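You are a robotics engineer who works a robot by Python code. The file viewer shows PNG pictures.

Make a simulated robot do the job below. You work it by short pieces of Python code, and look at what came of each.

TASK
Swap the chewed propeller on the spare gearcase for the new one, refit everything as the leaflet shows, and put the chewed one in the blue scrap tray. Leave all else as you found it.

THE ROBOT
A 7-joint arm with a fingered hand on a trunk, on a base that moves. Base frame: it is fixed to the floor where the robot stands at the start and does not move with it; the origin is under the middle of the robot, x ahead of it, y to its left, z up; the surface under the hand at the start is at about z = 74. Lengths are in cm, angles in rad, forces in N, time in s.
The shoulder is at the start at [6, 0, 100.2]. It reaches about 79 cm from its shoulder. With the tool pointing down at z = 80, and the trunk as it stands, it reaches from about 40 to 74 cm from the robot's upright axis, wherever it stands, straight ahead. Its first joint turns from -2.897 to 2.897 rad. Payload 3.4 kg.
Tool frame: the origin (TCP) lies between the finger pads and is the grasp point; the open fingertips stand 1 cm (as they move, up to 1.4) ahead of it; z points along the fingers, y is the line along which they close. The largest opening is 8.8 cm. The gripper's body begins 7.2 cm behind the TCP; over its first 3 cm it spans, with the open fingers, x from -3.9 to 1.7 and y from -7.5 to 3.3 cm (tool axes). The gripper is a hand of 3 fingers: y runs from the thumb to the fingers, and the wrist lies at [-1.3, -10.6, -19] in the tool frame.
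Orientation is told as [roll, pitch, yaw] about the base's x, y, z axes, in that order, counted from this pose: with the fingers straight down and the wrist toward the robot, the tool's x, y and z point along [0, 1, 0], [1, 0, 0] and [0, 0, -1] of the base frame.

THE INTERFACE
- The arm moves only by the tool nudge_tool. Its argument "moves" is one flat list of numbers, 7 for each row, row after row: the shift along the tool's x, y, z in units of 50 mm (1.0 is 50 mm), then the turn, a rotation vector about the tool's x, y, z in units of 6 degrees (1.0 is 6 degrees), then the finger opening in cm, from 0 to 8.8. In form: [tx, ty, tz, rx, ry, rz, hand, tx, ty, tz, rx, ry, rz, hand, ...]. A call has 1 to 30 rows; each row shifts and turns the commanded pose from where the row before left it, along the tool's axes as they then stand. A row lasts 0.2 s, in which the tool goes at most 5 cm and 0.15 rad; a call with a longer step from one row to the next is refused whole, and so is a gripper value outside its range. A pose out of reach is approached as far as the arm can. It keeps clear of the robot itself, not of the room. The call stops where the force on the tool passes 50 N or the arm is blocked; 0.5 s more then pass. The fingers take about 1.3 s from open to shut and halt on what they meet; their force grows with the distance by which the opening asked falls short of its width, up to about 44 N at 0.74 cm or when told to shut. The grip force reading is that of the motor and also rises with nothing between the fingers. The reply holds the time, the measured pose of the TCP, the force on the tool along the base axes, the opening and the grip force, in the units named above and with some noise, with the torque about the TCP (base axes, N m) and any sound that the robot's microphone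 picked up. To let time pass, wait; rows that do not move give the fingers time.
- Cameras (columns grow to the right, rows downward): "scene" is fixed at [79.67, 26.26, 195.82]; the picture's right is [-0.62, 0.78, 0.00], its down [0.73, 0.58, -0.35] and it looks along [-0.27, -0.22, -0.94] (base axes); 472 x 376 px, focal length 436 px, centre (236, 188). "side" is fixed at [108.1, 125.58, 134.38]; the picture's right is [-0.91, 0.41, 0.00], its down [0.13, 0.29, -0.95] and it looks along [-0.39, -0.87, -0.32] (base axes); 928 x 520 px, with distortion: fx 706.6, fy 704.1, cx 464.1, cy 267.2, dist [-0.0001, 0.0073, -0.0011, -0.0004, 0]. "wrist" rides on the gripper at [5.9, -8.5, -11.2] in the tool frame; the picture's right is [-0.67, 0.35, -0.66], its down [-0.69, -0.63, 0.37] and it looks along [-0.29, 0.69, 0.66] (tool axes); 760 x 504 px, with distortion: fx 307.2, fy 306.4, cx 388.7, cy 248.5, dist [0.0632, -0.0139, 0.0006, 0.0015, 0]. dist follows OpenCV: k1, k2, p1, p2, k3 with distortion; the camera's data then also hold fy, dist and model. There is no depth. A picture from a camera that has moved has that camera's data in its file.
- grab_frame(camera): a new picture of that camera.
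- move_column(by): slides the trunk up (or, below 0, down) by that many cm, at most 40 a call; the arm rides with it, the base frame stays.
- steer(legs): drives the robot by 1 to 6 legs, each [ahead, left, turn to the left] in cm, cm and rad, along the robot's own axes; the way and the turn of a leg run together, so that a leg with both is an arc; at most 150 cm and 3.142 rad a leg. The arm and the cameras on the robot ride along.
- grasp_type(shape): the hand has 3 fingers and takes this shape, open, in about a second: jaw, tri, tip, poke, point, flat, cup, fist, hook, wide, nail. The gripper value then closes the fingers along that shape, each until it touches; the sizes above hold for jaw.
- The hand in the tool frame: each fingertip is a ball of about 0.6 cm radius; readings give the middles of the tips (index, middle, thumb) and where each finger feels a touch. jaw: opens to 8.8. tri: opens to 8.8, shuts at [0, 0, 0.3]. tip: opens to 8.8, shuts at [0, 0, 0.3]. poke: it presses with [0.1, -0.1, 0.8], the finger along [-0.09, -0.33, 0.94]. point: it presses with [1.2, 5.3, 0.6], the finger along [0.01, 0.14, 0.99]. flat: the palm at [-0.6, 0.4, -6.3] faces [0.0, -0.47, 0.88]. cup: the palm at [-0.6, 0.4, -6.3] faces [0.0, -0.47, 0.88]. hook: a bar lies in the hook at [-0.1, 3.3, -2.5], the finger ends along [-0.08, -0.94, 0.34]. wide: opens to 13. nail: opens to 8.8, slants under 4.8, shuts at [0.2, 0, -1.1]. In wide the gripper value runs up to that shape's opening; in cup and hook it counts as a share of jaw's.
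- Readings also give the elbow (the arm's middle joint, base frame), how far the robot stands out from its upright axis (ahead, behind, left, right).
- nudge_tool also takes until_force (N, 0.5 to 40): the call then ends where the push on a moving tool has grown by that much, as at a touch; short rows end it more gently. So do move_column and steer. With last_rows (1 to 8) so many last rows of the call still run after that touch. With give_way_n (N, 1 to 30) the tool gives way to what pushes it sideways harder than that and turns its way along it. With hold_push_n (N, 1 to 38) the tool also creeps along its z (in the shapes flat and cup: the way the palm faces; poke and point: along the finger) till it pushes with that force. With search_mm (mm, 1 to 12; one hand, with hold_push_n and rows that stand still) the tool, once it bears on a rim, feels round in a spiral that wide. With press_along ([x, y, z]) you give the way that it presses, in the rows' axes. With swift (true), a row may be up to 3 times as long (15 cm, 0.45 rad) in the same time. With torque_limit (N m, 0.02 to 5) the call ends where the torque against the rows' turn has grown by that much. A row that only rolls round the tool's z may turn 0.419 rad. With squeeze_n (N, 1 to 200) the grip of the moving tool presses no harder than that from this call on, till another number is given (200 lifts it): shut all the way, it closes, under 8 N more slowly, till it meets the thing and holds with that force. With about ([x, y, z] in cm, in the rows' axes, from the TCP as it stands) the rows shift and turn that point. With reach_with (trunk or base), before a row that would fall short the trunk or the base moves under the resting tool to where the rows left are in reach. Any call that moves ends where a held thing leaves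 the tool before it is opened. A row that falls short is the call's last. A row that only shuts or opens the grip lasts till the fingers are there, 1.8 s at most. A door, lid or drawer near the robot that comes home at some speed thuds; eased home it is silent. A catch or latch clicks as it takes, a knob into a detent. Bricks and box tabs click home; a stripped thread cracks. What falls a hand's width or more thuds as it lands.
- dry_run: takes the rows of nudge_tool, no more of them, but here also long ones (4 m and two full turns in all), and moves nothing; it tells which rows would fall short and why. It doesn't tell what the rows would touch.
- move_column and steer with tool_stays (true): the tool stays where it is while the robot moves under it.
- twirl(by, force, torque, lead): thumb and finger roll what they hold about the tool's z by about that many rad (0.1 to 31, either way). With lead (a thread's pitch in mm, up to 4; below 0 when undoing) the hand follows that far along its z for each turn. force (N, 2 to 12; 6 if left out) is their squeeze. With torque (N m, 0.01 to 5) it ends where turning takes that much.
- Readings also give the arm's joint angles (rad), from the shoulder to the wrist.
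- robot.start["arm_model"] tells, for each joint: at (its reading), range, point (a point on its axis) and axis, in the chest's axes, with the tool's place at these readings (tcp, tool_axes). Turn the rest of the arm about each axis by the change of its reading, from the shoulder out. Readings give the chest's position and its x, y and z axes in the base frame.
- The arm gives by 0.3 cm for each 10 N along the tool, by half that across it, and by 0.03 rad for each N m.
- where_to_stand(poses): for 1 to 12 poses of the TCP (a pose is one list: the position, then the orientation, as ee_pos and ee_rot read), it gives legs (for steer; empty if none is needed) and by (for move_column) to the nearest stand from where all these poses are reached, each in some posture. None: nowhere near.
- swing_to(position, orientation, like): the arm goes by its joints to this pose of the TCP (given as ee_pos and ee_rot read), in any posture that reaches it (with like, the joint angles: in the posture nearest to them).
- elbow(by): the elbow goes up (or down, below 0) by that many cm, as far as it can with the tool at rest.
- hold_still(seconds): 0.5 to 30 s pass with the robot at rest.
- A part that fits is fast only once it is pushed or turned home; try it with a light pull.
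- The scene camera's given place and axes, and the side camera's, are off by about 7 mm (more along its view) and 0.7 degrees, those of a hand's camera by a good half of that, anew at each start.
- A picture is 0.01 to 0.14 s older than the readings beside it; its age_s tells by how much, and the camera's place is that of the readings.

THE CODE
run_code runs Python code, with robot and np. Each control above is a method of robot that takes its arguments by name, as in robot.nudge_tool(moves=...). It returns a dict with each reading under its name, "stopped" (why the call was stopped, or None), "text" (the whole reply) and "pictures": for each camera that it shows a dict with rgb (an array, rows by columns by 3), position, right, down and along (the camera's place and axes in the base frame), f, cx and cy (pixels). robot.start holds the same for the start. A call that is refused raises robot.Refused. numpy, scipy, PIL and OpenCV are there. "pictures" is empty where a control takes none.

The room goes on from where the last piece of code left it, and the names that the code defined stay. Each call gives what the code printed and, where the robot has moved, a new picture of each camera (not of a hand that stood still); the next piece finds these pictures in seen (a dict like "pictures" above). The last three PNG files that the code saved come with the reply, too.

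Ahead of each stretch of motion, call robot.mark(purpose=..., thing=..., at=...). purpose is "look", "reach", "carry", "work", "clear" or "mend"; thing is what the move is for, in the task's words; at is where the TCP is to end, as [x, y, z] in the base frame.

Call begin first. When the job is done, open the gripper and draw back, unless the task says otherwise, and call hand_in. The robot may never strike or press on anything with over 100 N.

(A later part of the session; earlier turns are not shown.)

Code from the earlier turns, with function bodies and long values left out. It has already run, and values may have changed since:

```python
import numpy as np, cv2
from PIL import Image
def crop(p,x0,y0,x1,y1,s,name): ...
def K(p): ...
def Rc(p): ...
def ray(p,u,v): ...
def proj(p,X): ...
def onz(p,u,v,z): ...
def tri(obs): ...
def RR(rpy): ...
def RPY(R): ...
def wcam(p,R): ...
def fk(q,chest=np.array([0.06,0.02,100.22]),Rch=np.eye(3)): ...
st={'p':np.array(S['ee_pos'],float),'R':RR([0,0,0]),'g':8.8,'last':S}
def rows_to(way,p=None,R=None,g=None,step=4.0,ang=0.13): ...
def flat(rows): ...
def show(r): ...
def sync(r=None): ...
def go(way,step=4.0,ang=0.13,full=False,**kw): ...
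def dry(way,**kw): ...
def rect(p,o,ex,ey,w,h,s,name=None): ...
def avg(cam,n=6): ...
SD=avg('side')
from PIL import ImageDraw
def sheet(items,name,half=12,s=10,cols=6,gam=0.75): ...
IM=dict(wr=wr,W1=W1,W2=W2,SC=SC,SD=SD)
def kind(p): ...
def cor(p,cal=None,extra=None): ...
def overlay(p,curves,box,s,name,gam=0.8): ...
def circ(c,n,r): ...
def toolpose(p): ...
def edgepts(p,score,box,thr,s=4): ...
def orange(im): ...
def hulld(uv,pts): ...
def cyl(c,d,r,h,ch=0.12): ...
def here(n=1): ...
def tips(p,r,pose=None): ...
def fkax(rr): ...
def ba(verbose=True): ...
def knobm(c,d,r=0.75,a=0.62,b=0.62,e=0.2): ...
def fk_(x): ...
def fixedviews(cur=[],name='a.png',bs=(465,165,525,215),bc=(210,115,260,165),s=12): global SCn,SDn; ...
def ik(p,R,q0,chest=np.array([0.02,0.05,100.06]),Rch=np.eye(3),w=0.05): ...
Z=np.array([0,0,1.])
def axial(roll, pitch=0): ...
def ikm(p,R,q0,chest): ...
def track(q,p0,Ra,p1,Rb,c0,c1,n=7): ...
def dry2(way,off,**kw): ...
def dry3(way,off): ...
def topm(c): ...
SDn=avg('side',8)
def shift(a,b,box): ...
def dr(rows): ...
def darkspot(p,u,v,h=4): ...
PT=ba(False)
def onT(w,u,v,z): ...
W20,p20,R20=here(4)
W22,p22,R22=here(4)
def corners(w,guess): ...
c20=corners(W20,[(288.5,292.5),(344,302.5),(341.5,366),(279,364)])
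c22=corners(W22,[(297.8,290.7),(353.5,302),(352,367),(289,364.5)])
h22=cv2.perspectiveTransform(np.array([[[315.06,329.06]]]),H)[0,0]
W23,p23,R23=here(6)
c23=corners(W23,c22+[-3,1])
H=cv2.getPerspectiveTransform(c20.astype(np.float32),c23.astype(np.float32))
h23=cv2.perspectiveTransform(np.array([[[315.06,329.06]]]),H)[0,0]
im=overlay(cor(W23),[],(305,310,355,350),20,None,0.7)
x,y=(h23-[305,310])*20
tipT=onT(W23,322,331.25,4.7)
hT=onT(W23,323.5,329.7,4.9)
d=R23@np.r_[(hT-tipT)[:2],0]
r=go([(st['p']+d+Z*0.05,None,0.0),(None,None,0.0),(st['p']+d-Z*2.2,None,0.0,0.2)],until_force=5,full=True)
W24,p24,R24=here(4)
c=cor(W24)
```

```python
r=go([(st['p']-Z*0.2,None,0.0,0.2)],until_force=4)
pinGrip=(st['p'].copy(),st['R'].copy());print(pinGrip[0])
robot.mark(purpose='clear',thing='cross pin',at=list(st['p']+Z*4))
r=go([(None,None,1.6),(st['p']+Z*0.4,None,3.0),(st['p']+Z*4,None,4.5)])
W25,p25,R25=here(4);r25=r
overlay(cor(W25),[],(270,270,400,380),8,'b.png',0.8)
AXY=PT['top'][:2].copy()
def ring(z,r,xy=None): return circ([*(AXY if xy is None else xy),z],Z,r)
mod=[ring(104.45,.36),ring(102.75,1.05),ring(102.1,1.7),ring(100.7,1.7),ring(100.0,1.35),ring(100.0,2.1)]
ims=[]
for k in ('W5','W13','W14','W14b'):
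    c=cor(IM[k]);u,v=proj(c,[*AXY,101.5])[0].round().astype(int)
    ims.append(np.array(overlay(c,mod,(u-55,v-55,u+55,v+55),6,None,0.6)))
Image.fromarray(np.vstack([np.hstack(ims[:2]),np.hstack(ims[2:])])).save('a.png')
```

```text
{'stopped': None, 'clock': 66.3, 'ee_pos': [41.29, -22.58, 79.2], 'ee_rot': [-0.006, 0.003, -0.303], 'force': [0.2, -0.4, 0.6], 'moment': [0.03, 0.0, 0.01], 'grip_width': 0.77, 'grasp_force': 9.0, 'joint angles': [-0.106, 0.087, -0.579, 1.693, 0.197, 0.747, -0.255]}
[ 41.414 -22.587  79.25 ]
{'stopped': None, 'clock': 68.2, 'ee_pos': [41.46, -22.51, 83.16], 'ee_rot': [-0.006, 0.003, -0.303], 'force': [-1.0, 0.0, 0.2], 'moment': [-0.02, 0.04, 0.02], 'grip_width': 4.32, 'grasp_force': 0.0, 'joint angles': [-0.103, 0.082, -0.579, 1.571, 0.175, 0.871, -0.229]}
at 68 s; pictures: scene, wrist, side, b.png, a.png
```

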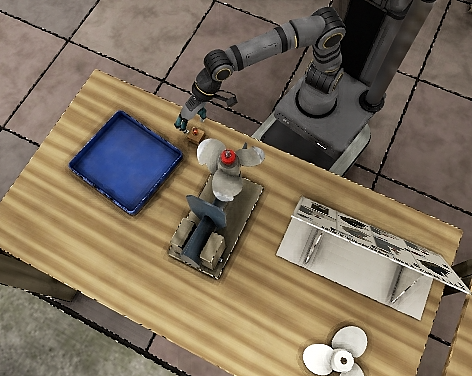

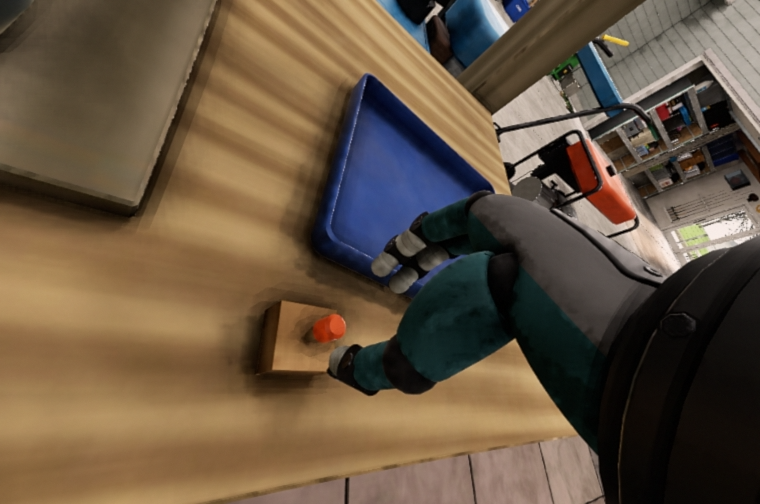

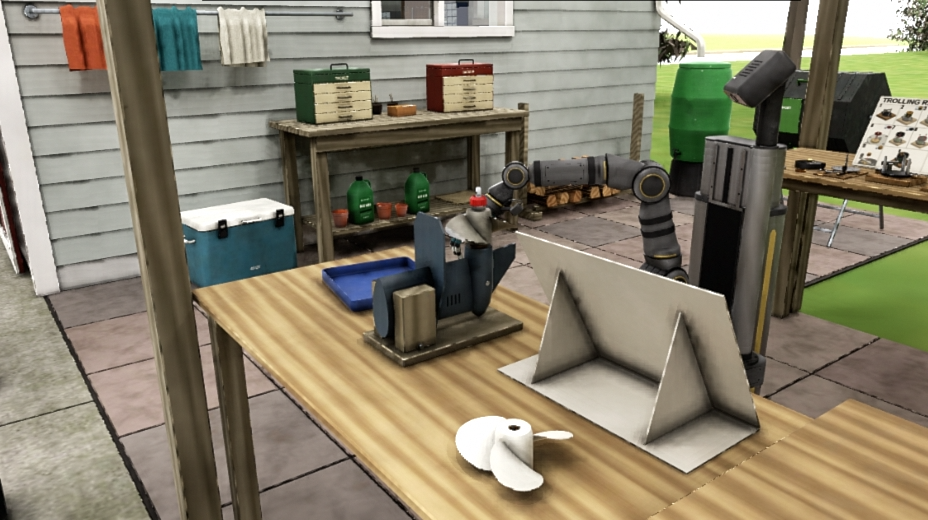

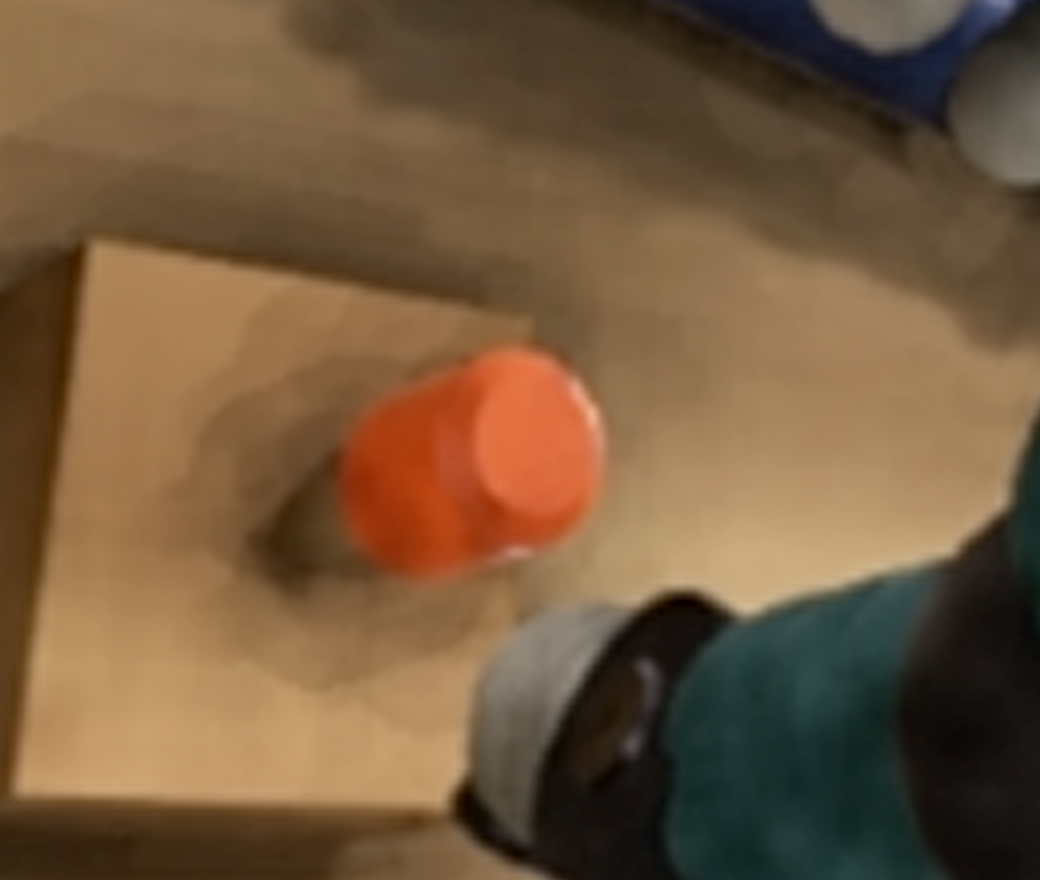

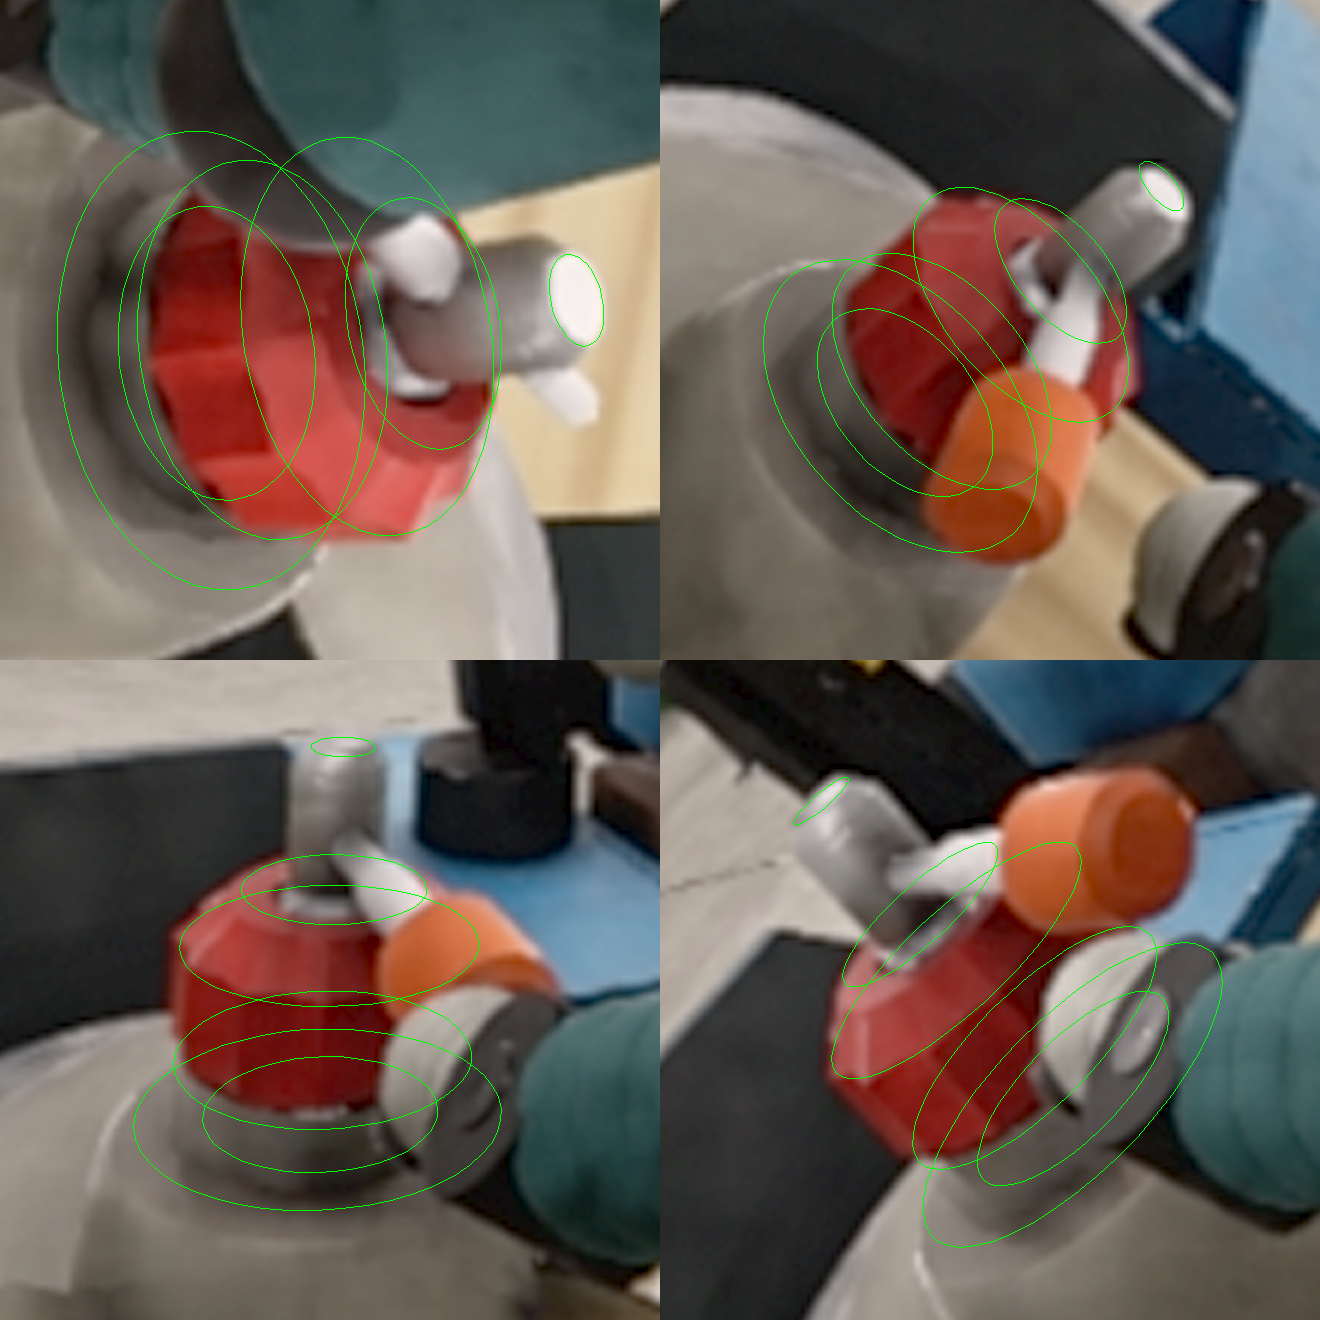

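```python
robot.mark(purpose='reach',thing='red nut',at=[49.0,-2.5,101.8])
r=robot.move_column(by=24);show(r)
r=robot.grasp_type(shape='tip');print(r['text'])
w,p,R=here(1);st['p']=(p+np.array(r['ee_pos']))/2;st['R']=RR(r['ee_rot']);st['g']=8.8
r=go([([47.5,-6,108.5],[0,0,-0.05],6.5),([49.04,-2.5,106.5],[0,0,0],5.6)],full=True)
W26,p26,R26=here(4);r26=r;print(p26)
mod=[ring(104.45,.36),ring(102.75,1.05),ring(102.1,1.8),ring(100.9,1.8),ring(99.9,1.6),ring(99.85,2.35)]
c=cor(W26);overlay(c,mod+tips(c,r26,(p26,R26)),(270,220,450,400),6,'a.png',0.7);
```

```text
{'stopped': None, 'clock': 71.7, 'ee_pos': [41.32, -22.64, 107.19], 'ee_rot': [-0.006, 0.003, -0.303], 'force': [-0.2, 1.0, 0.2], 'moment': [0.01, -0.01, -0.03], 'grip_width': 4.35, 'grasp_force': 0.0, 'joint angles': [-0.093, 0.082, -0.567, 1.567, 0.175, 0.874, -0.227]}
clock: 72.6
ee_pos: [41.31, -22.65, 107.24]
ee_rot: [-0.006, 0.003, -0.303]
force: [0.2, -0.9, 0.2]
moment: [0.02, 0.0, 0.03]
grip_width: 7.89
grasp_force: 0.2
shape: tip
fingertips: [[0.06, 4.65, 0.26], [-0.75, -0.28, -3.66], [-0.02, -4.83, 0.16]]
joint angles: [-0.093, 0.082, -0.569, 1.566, 0.175, 0.876, -0.227]
elbow: [3.2, -6.06, 124.74]
trunk travel left (down, up): [-46.5, 12.5]
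robot x, y, heading: [-7.93, -4.39, 0.003]
stands out: [54.6, 27.1, 27.9, 27.9]
chest position: [-8.03, -4.96, 99.13]
chest axes: [[1.0, 0.0, 0.0004], [0.0, 1.0, -0.0003], [-0.0004, 0.0003, 1.0]]
clock: 75.2
ee_pos: [49.15, -2.28, 106.5]
ee_rot: [0.006, -0.005, -0.003]
force: [-0.4, -0.6, -0.4]
moment: [0.0, 0.0, 0.03]
grip_width: 5.67
grasp_force: 0.0
shape: tip
fingertips: [[0.01, 3.43, 0.25], [-0.72, -0.25, -3.94], [-0.01, -3.51, 0.29]]
joint angles: [-0.318, 0.241, -0.349, 1.393, 0.108, 0.871, -0.033]
elbow: [7.3, -3.03, 123.59]
joints allow a turn about the tool's z of: [1.396, -1.222]
trunk travel left (down, up): [-46.5, 12.5]
robot x, y, heading: [-7.93, -4.39, 0.003]
stands out: [61.9, 27.1, 27.9, 27.9]
chest position: [-8.01, -4.94, 99.13]
chest axes: [[1.0, 0.0, 0.0002], [0.0, 1.0, -0.0006], [-0.0002, 0.0006, 1.0]]
[ 49.327  -2.42  106.641]
at 75 s; pictures: scene, wrist, side, a.png
```

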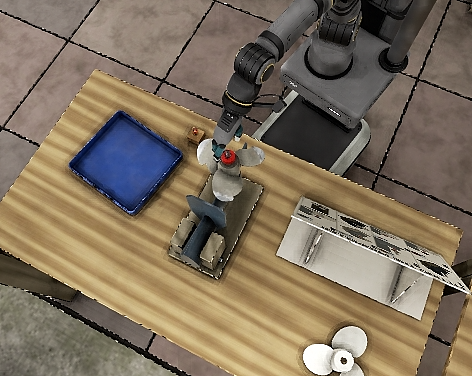

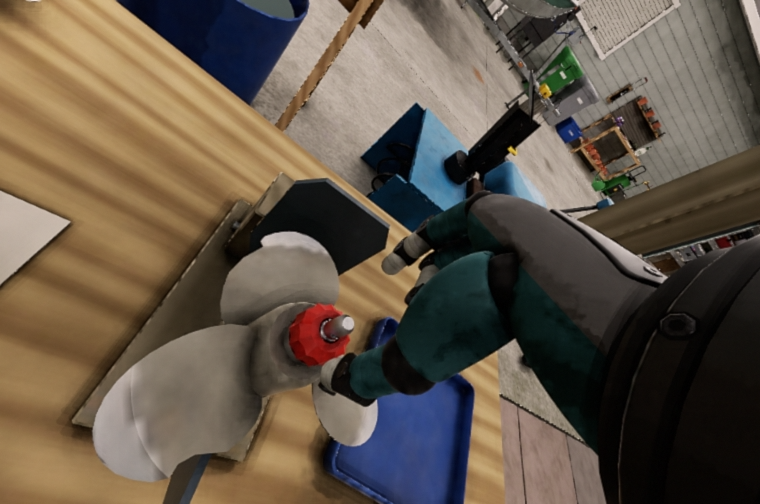

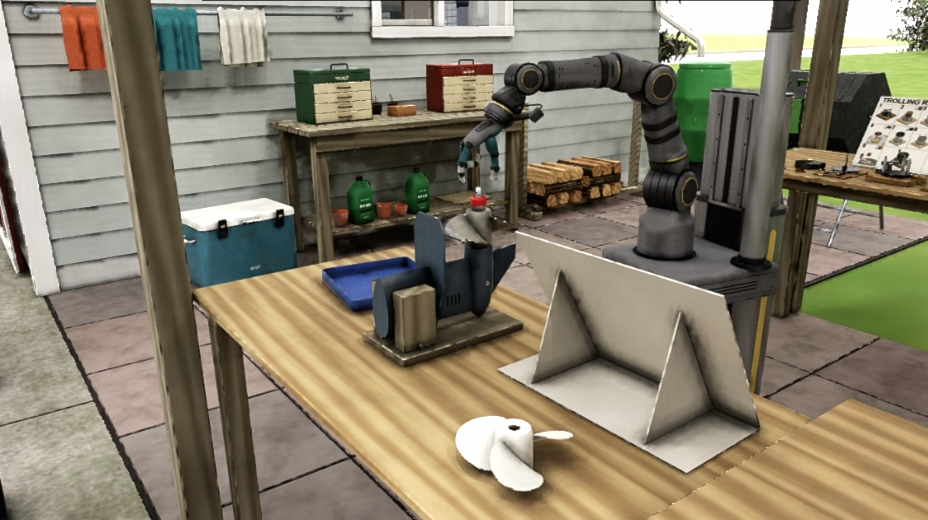

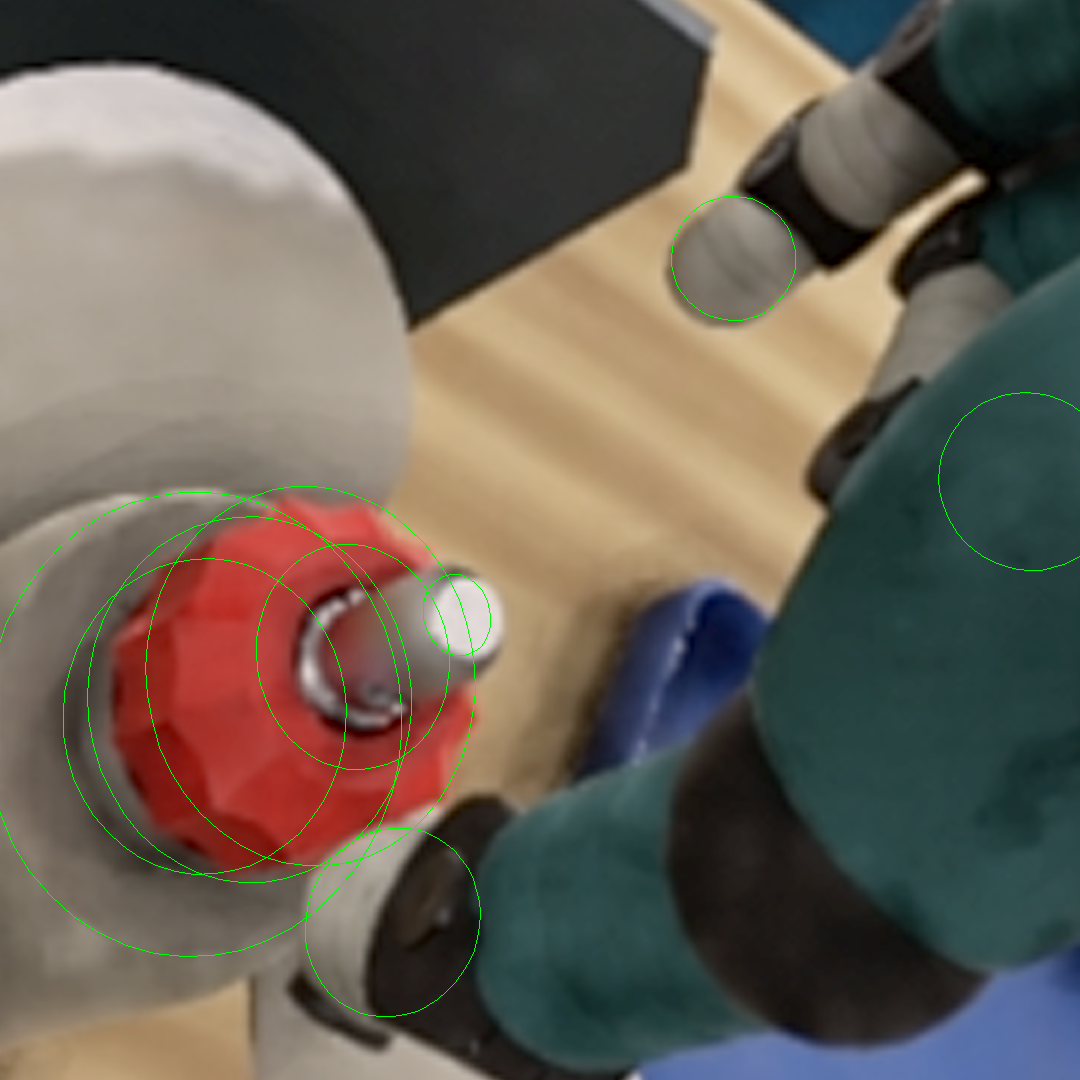

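```python
t=onT(W26,347.7,322.8,p26[2]-104.45);print(t)
d=R26@np.array([t[0],t[1]+0.04,0]);d[2]=0
tgt=st['p']+d;tgt[2]=101.8-(p26[2]-st['p'][2])*0.7
r=go([([tgt[0],tgt[1],104],None,5.2),(tgt,None,4.6,0.6)],until_force=4,full=True)
W27,p27,R27=here(4);r27=r;print(p27,st['p'])
c=cor(W27);overlay(c,mod+tips(c,r27,(p27,R27)),(300,220,480,400),6,'a.png',0.7);fixedviews(bs=(445,165,505,225),bc=(200,125,260,185),name='b.png')
```

```text
[-0.196 -0.235  2.191]
clock: 77.7
ee_pos: [48.94, -2.8, 102.02]
ee_rot: [0.005, -0.006, -0.003]
force: [0.6, -2.5, 1.4]
moment: [0.03, -0.02, 0.01]
grip_width: 4.57
grasp_force: 0.0
shape: tip
fingertips: [[-0.07, 2.9, 0.26], [-0.72, -0.25, -3.94], [0.05, -2.9, 0.37]]
touch: [-, [-0.32, 0.21, -2.37], -]
joint angles: [-0.312, 0.232, -0.34, 1.555, 0.115, 0.717, -0.051]
elbow: [7.15, -3.46, 123.84]
joints allow a turn about the tool's z of: [1.745, -1.571]
trunk travel left (down, up): [-46.5, 12.5]
robot x, y, heading: [-7.93, -4.4, 0.003]
stands out: [61.4, 27.1, 27.9, 27.9]
chest position: [-8.02, -4.96, 99.14]
chest axes: [[1.0, -0.0001, 0.0003], [0.0001, 1.0, -0.0004], [-0.0003, 0.0004, 1.0]]
[ 48.875  -2.813 101.807] [ 48.845  -2.696 101.702]
at 78 s; pictures: scene, wrist, side, a.png, b.png
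```

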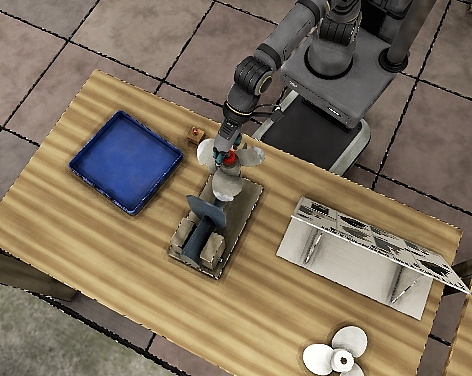

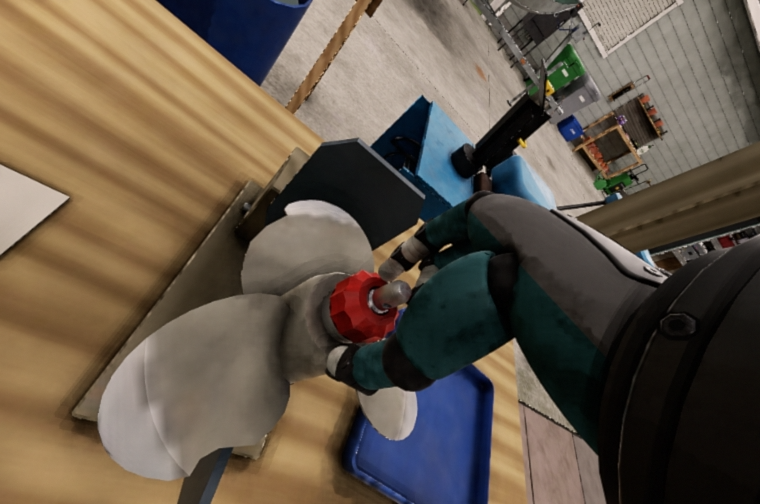

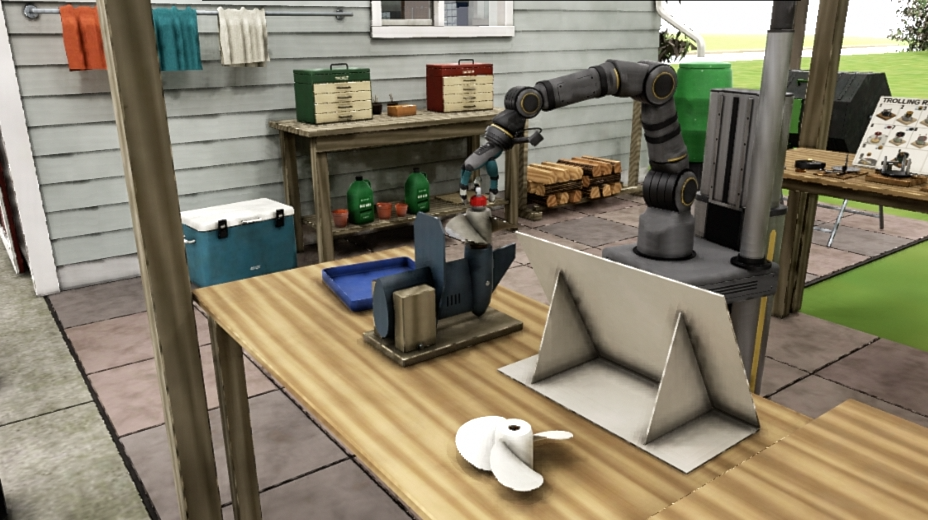

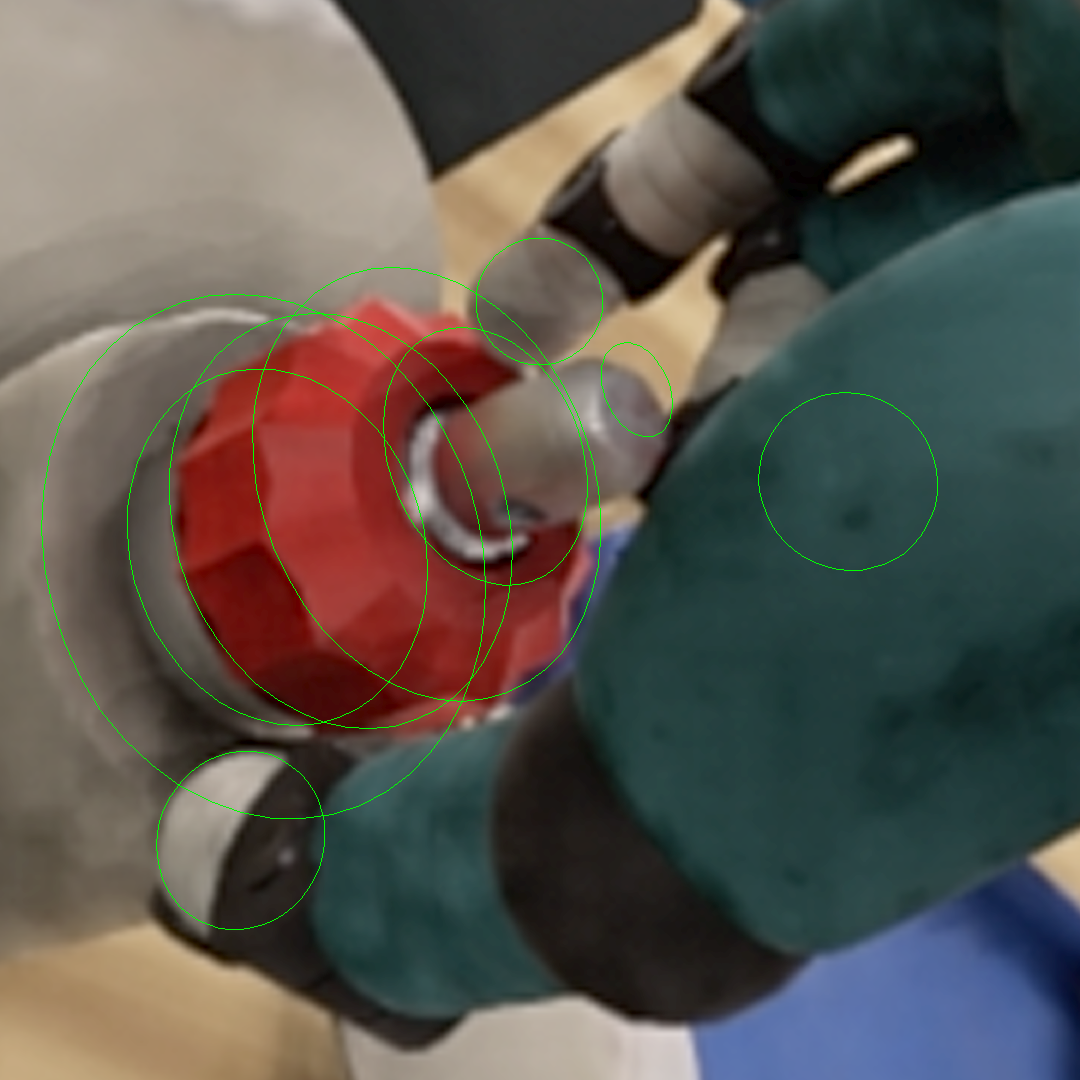

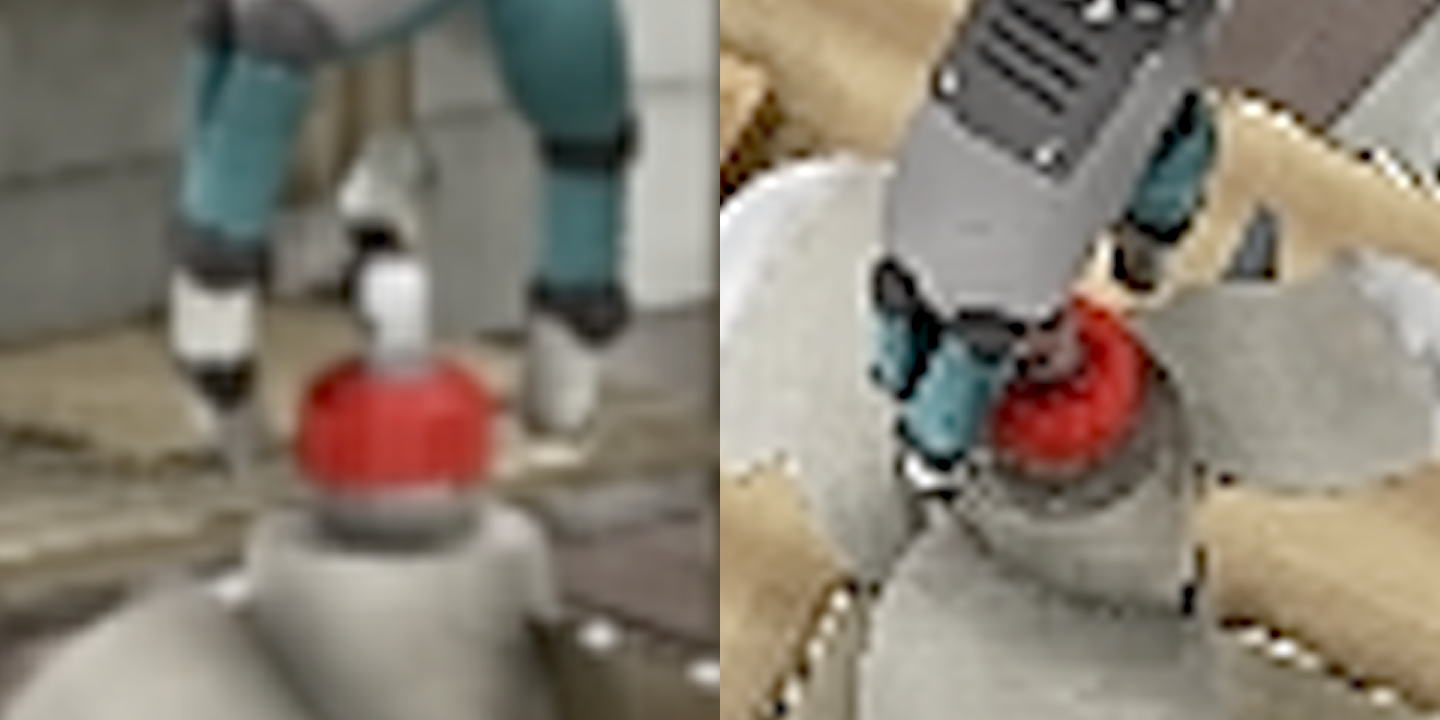

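```python
t=onT(W27,405.7,288.7,-2.5);print(t)
SDb=SDn
r=go([(st['p']+Z*0.2,None,4.2)])
robot.mark(purpose='work',thing='red nut',at=[49.0,-2.6,103])
r=robot.twirl(by=-3.2,force=10,lead=-2.0);print(r['text']);st['last']=r
W28,p28,R28=here(4);r28=r;print(p28)
c=cor(W28);overlay(c,mod+tips(c,r28,(p28,R28)),(300,220,480,400),6,'a.png',0.7);fixedviews(bs=(445,165,505,225),bc=(200,125,260,185),name='b.png')
```

```text
[ 0.175  0.151 -2.5  ]
{'stopped': None, 'clock': 78.6, 'ee_pos': [48.82, -2.57, 101.94], 'ee_rot': [0.005, -0.006, -0.003], 'force': [-1.5, -1.2, 1.6], 'moment': [0.03, 0.01, 0.03], 'grip_width': 3.83, 'grasp_force': 0.0, 'joint angles': [-0.314, 0.232, -0.34, 1.55, 0.115, 0.723, -0.049]}
clock: 116.6
ee_pos: [48.78, -1.92, 102.42]
ee_rot: [0.009, 0.0, 0.055]
force: [-2.4, -0.6, 4.2]
mean force: [-0.49, 0.29, 5.37]
moment: [-0.04, -0.04, -0.01]
grip_width: 6.21
grasp_force: 0.0
shape: tip
fingertips: [[0.02, 3.7, 0.27], [-0.8, -0.31, -3.96], [0.0, -3.79, 0.12]]
touch: [-, [-0.78, 0.42, -2.0], -]
joint angles: [-0.19, 0.229, -0.194, 1.529, 0.112, 0.745, -0.093]
elbow: [7.27, -3.93, 123.59]
trunk travel left (down, up): [-46.4, 12.6]
robot x, y, heading: [-7.93, -4.39, 0.003]
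stands out: [61.5, 27.1, 27.9, 27.9]
chest position: [-8.07, -4.94, 99.14]
chest axes: [[1.0, 0.0, 0.0008], [0.0, 1.0, -0.0005], [-0.0008, 0.0005, 1.0]]
fingers rolled: -3.194
strokes: 3
[ 48.848  -1.918 102.464]
at 117 s; pictures: scene, wrist, side, a.png, b.png
```

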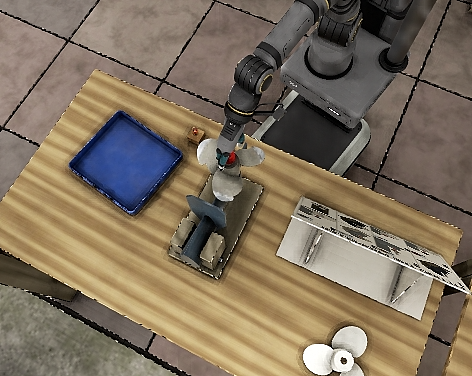

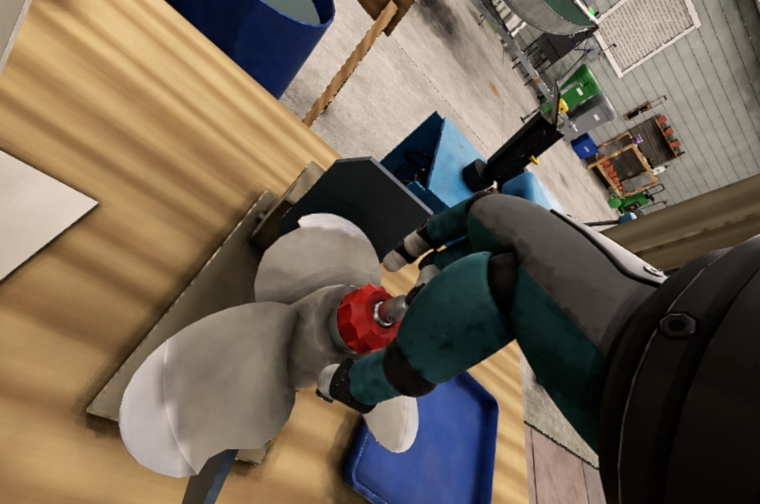

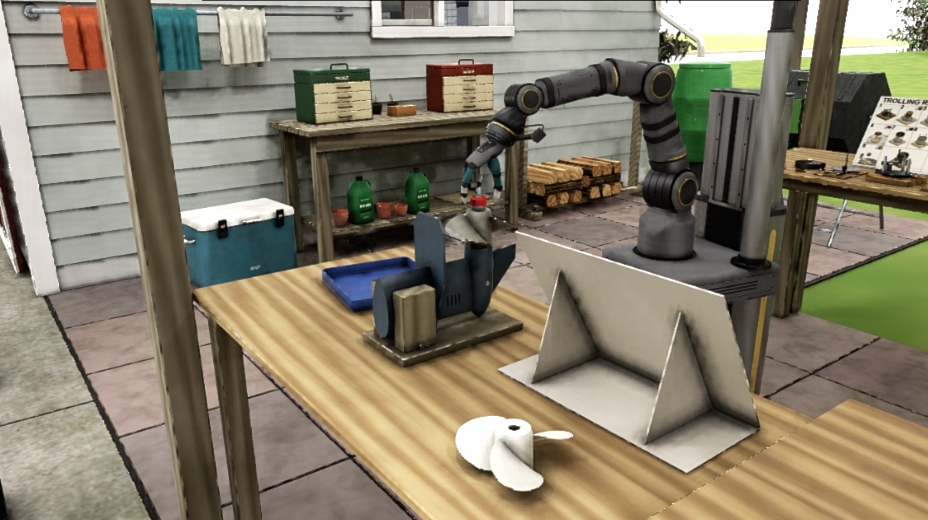

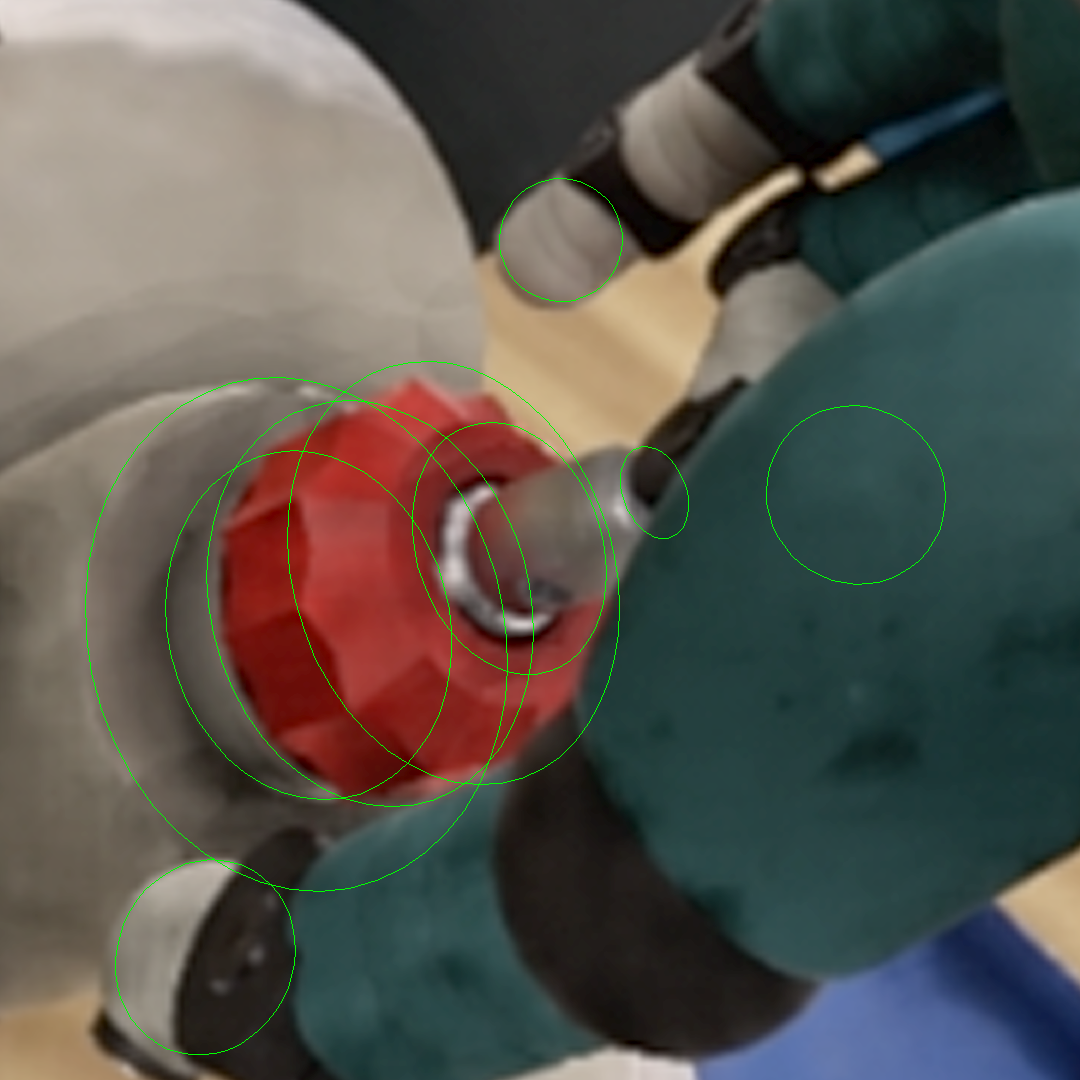

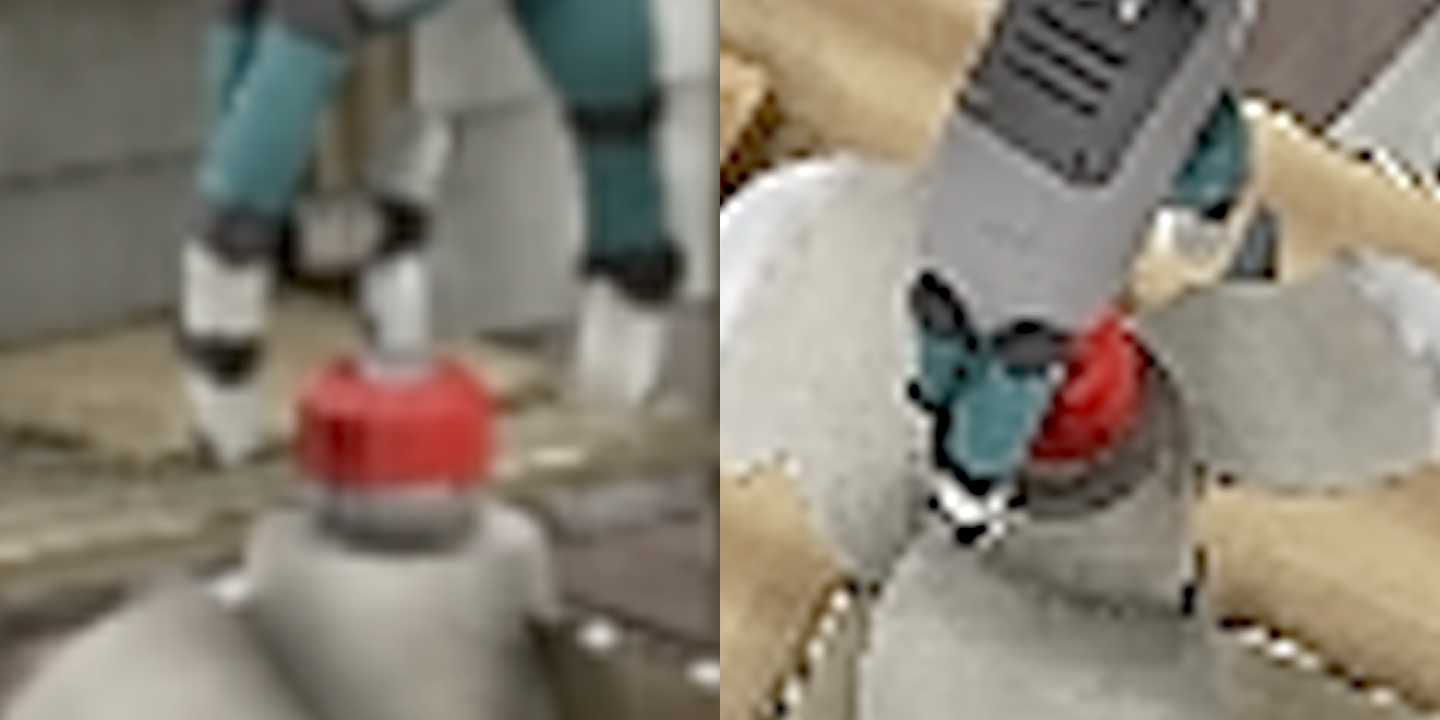

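```python
def redrows(p,x0=474,x1=482,y0=185,y1=212):
    im=p['rgb'][y0:y1,x0:x1].astype(float);s=(im[...,0]-(im[...,1]+im[...,2])/2).mean(1);s=np.clip(s-25,0,None);return round(float((s*np.arange(y0,y1)).sum()/s.sum()),2)
print(redrows(SD),redrows(IM['SDa']),redrows(SDb),redrows(SDn))
st['p']=p28.copy();st['R']=R28.copy();st['g']=6.2
for ya,yb in ((-1.2,1.6),(-1.5,1.8),(-1.8,2.0),(-2.2,2.3)):
    rows=rows_to([([49,-2.5,101.8],[0,0,0]),(None,[0,0,ya]),(None,[0,0,0]),(None,[0,0,yb]),(None,[0,0,0]),(None,[0,0,ya])],ang=0.41)[0];print(ya,yb,len(rows),dr(rows[:30]))
```

```text
200.97 200.91 200.97 200.74
-1.2 1.6 18 every row is in reach
-1.5 1.8 23 would fall short: row 14 (row 14: the arm is stretched; short by 0.1 cm and 0.175 rad
-1.8 2.0 26 would fall short: row 16, 17 (row 16: the arm is stretched; short by 0.0 cm and 0.384 rad; the last pose is in reach with the trunk moved by 5.0 cm; with reach_with the robot looks for a place from which the rows are in reach)
-2.2 2.3 31 would fall short: row 6, 7, 8, 18, 19, 20, 21, 30 (row 6: joint 6 at its end (1 is at the shoulder); short by 0.2 cm and 0.07 rad; the last pose is in reach with the trunk moved by 5.0 cm; with reach_with the robot looks for a place from which the rows are in reach)
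at 117 s; pictures: scene, wrist, side
```

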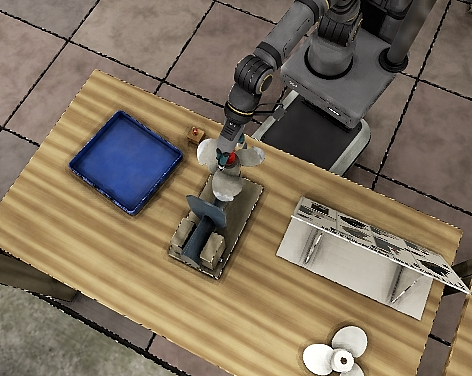

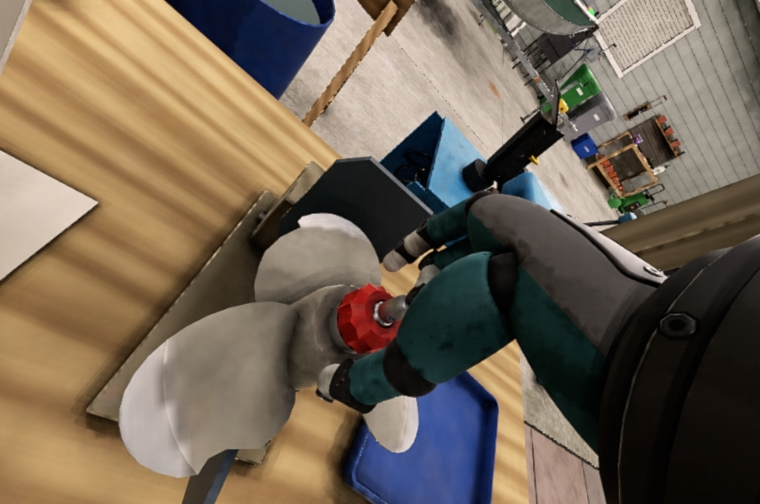

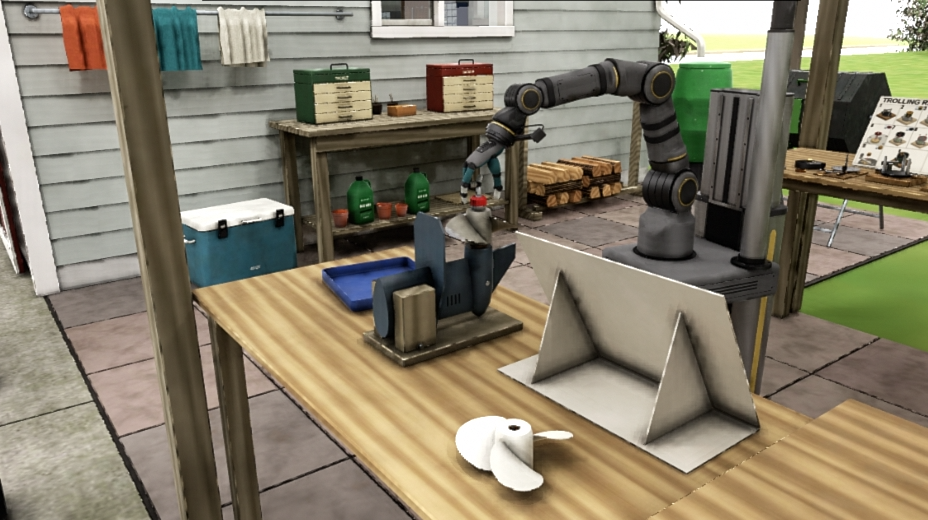

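```python
def resync(r,n=1):
    w,p,R=here(n);st['p']=(p+np.array(r['ee_pos']))/2;st['R']=RR(r['ee_rot']);return w,p,R
AB=np.array([-0.15,0,0])
def onaxis(z,yaw,ab=AB,xy=None):
    R=RR([0,0,yaw]);xy=AX0 if xy is None else xy;return np.array([xy[0],xy[1],z])-R@np.array([ab[0],ab[1],0])
AX0=np.array([49.02,-2.53])
robot.mark(purpose='mend',thing='red nut',at=list(onaxis(101.8,-1.4)))
r=go([([49,-2.5,104.5],None,6.2)])
r=robot.grasp_type(shape='jaw');st['g']=8.8;resync(r)
r=go([(onaxis(103.5,-1.1),[0,0,-1.1],6.0),(onaxis(101.8,-1.4),[0,0,-1.4],5.0)],full=True)
W29,p29,R29=here(4);r29=r;print(p29,st['p'])
c=cor(W29);overlay(c,mod+tips(c,r29,(p29,R29)),(300,220,480,400),6,'a.png',0.7);
```

```text
{'stopped': None, 'clock': 117.4, 'ee_pos': [48.9, -2.5, 104.23], 'ee_rot': [0.009, 0.003, 0.057], 'force': [-0.1, 0.4, 0.4], 'moment': [-0.01, 0.02, 0.0], 'grip_width': 6.21, 'grasp_force': 0.1, 'joint angles': [-0.175, 0.232, -0.195, 1.464, 0.12, 0.81, -0.108]}
clock: 121.5
ee_pos: [49.12, -2.41, 101.99]
ee_rot: [-0.005, 0.002, -1.403]
force: [0.0, -0.6, -0.9]
moment: [0.02, 0.03, 0.01]
grip_width: 4.99
grasp_force: 0.0
shape: jaw
fingertips: [[0.52, 3.17, 0.37], [-0.86, 2.98, 0.28], [-0.07, -2.97, 0.35]]
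joint angles: [-0.501, 0.702, -0.482, 0.908, -0.339, 1.567, 1.525]
elbow: [15.52, 2.86, 116.99]
joints allow a turn about the tool's z of: [0.175, -2.967]
trunk travel left (down, up): [-46.4, 12.6]
robot x, y, heading: [-7.93, -4.39, 0.003]
stands out: [63.0, 27.1, 27.9, 27.9]
chest position: [-7.99, -4.92, 99.14]
chest axes: [[1.0, 0.0, 0.0], [0.0, 1.0, -0.0008], [0.0, 0.0008, 1.0]]
[ 49.292  -2.363 101.808] [ 49.168  -2.505 101.8  ]
at 121 s; pictures: scene, wrist, side, a.png
```

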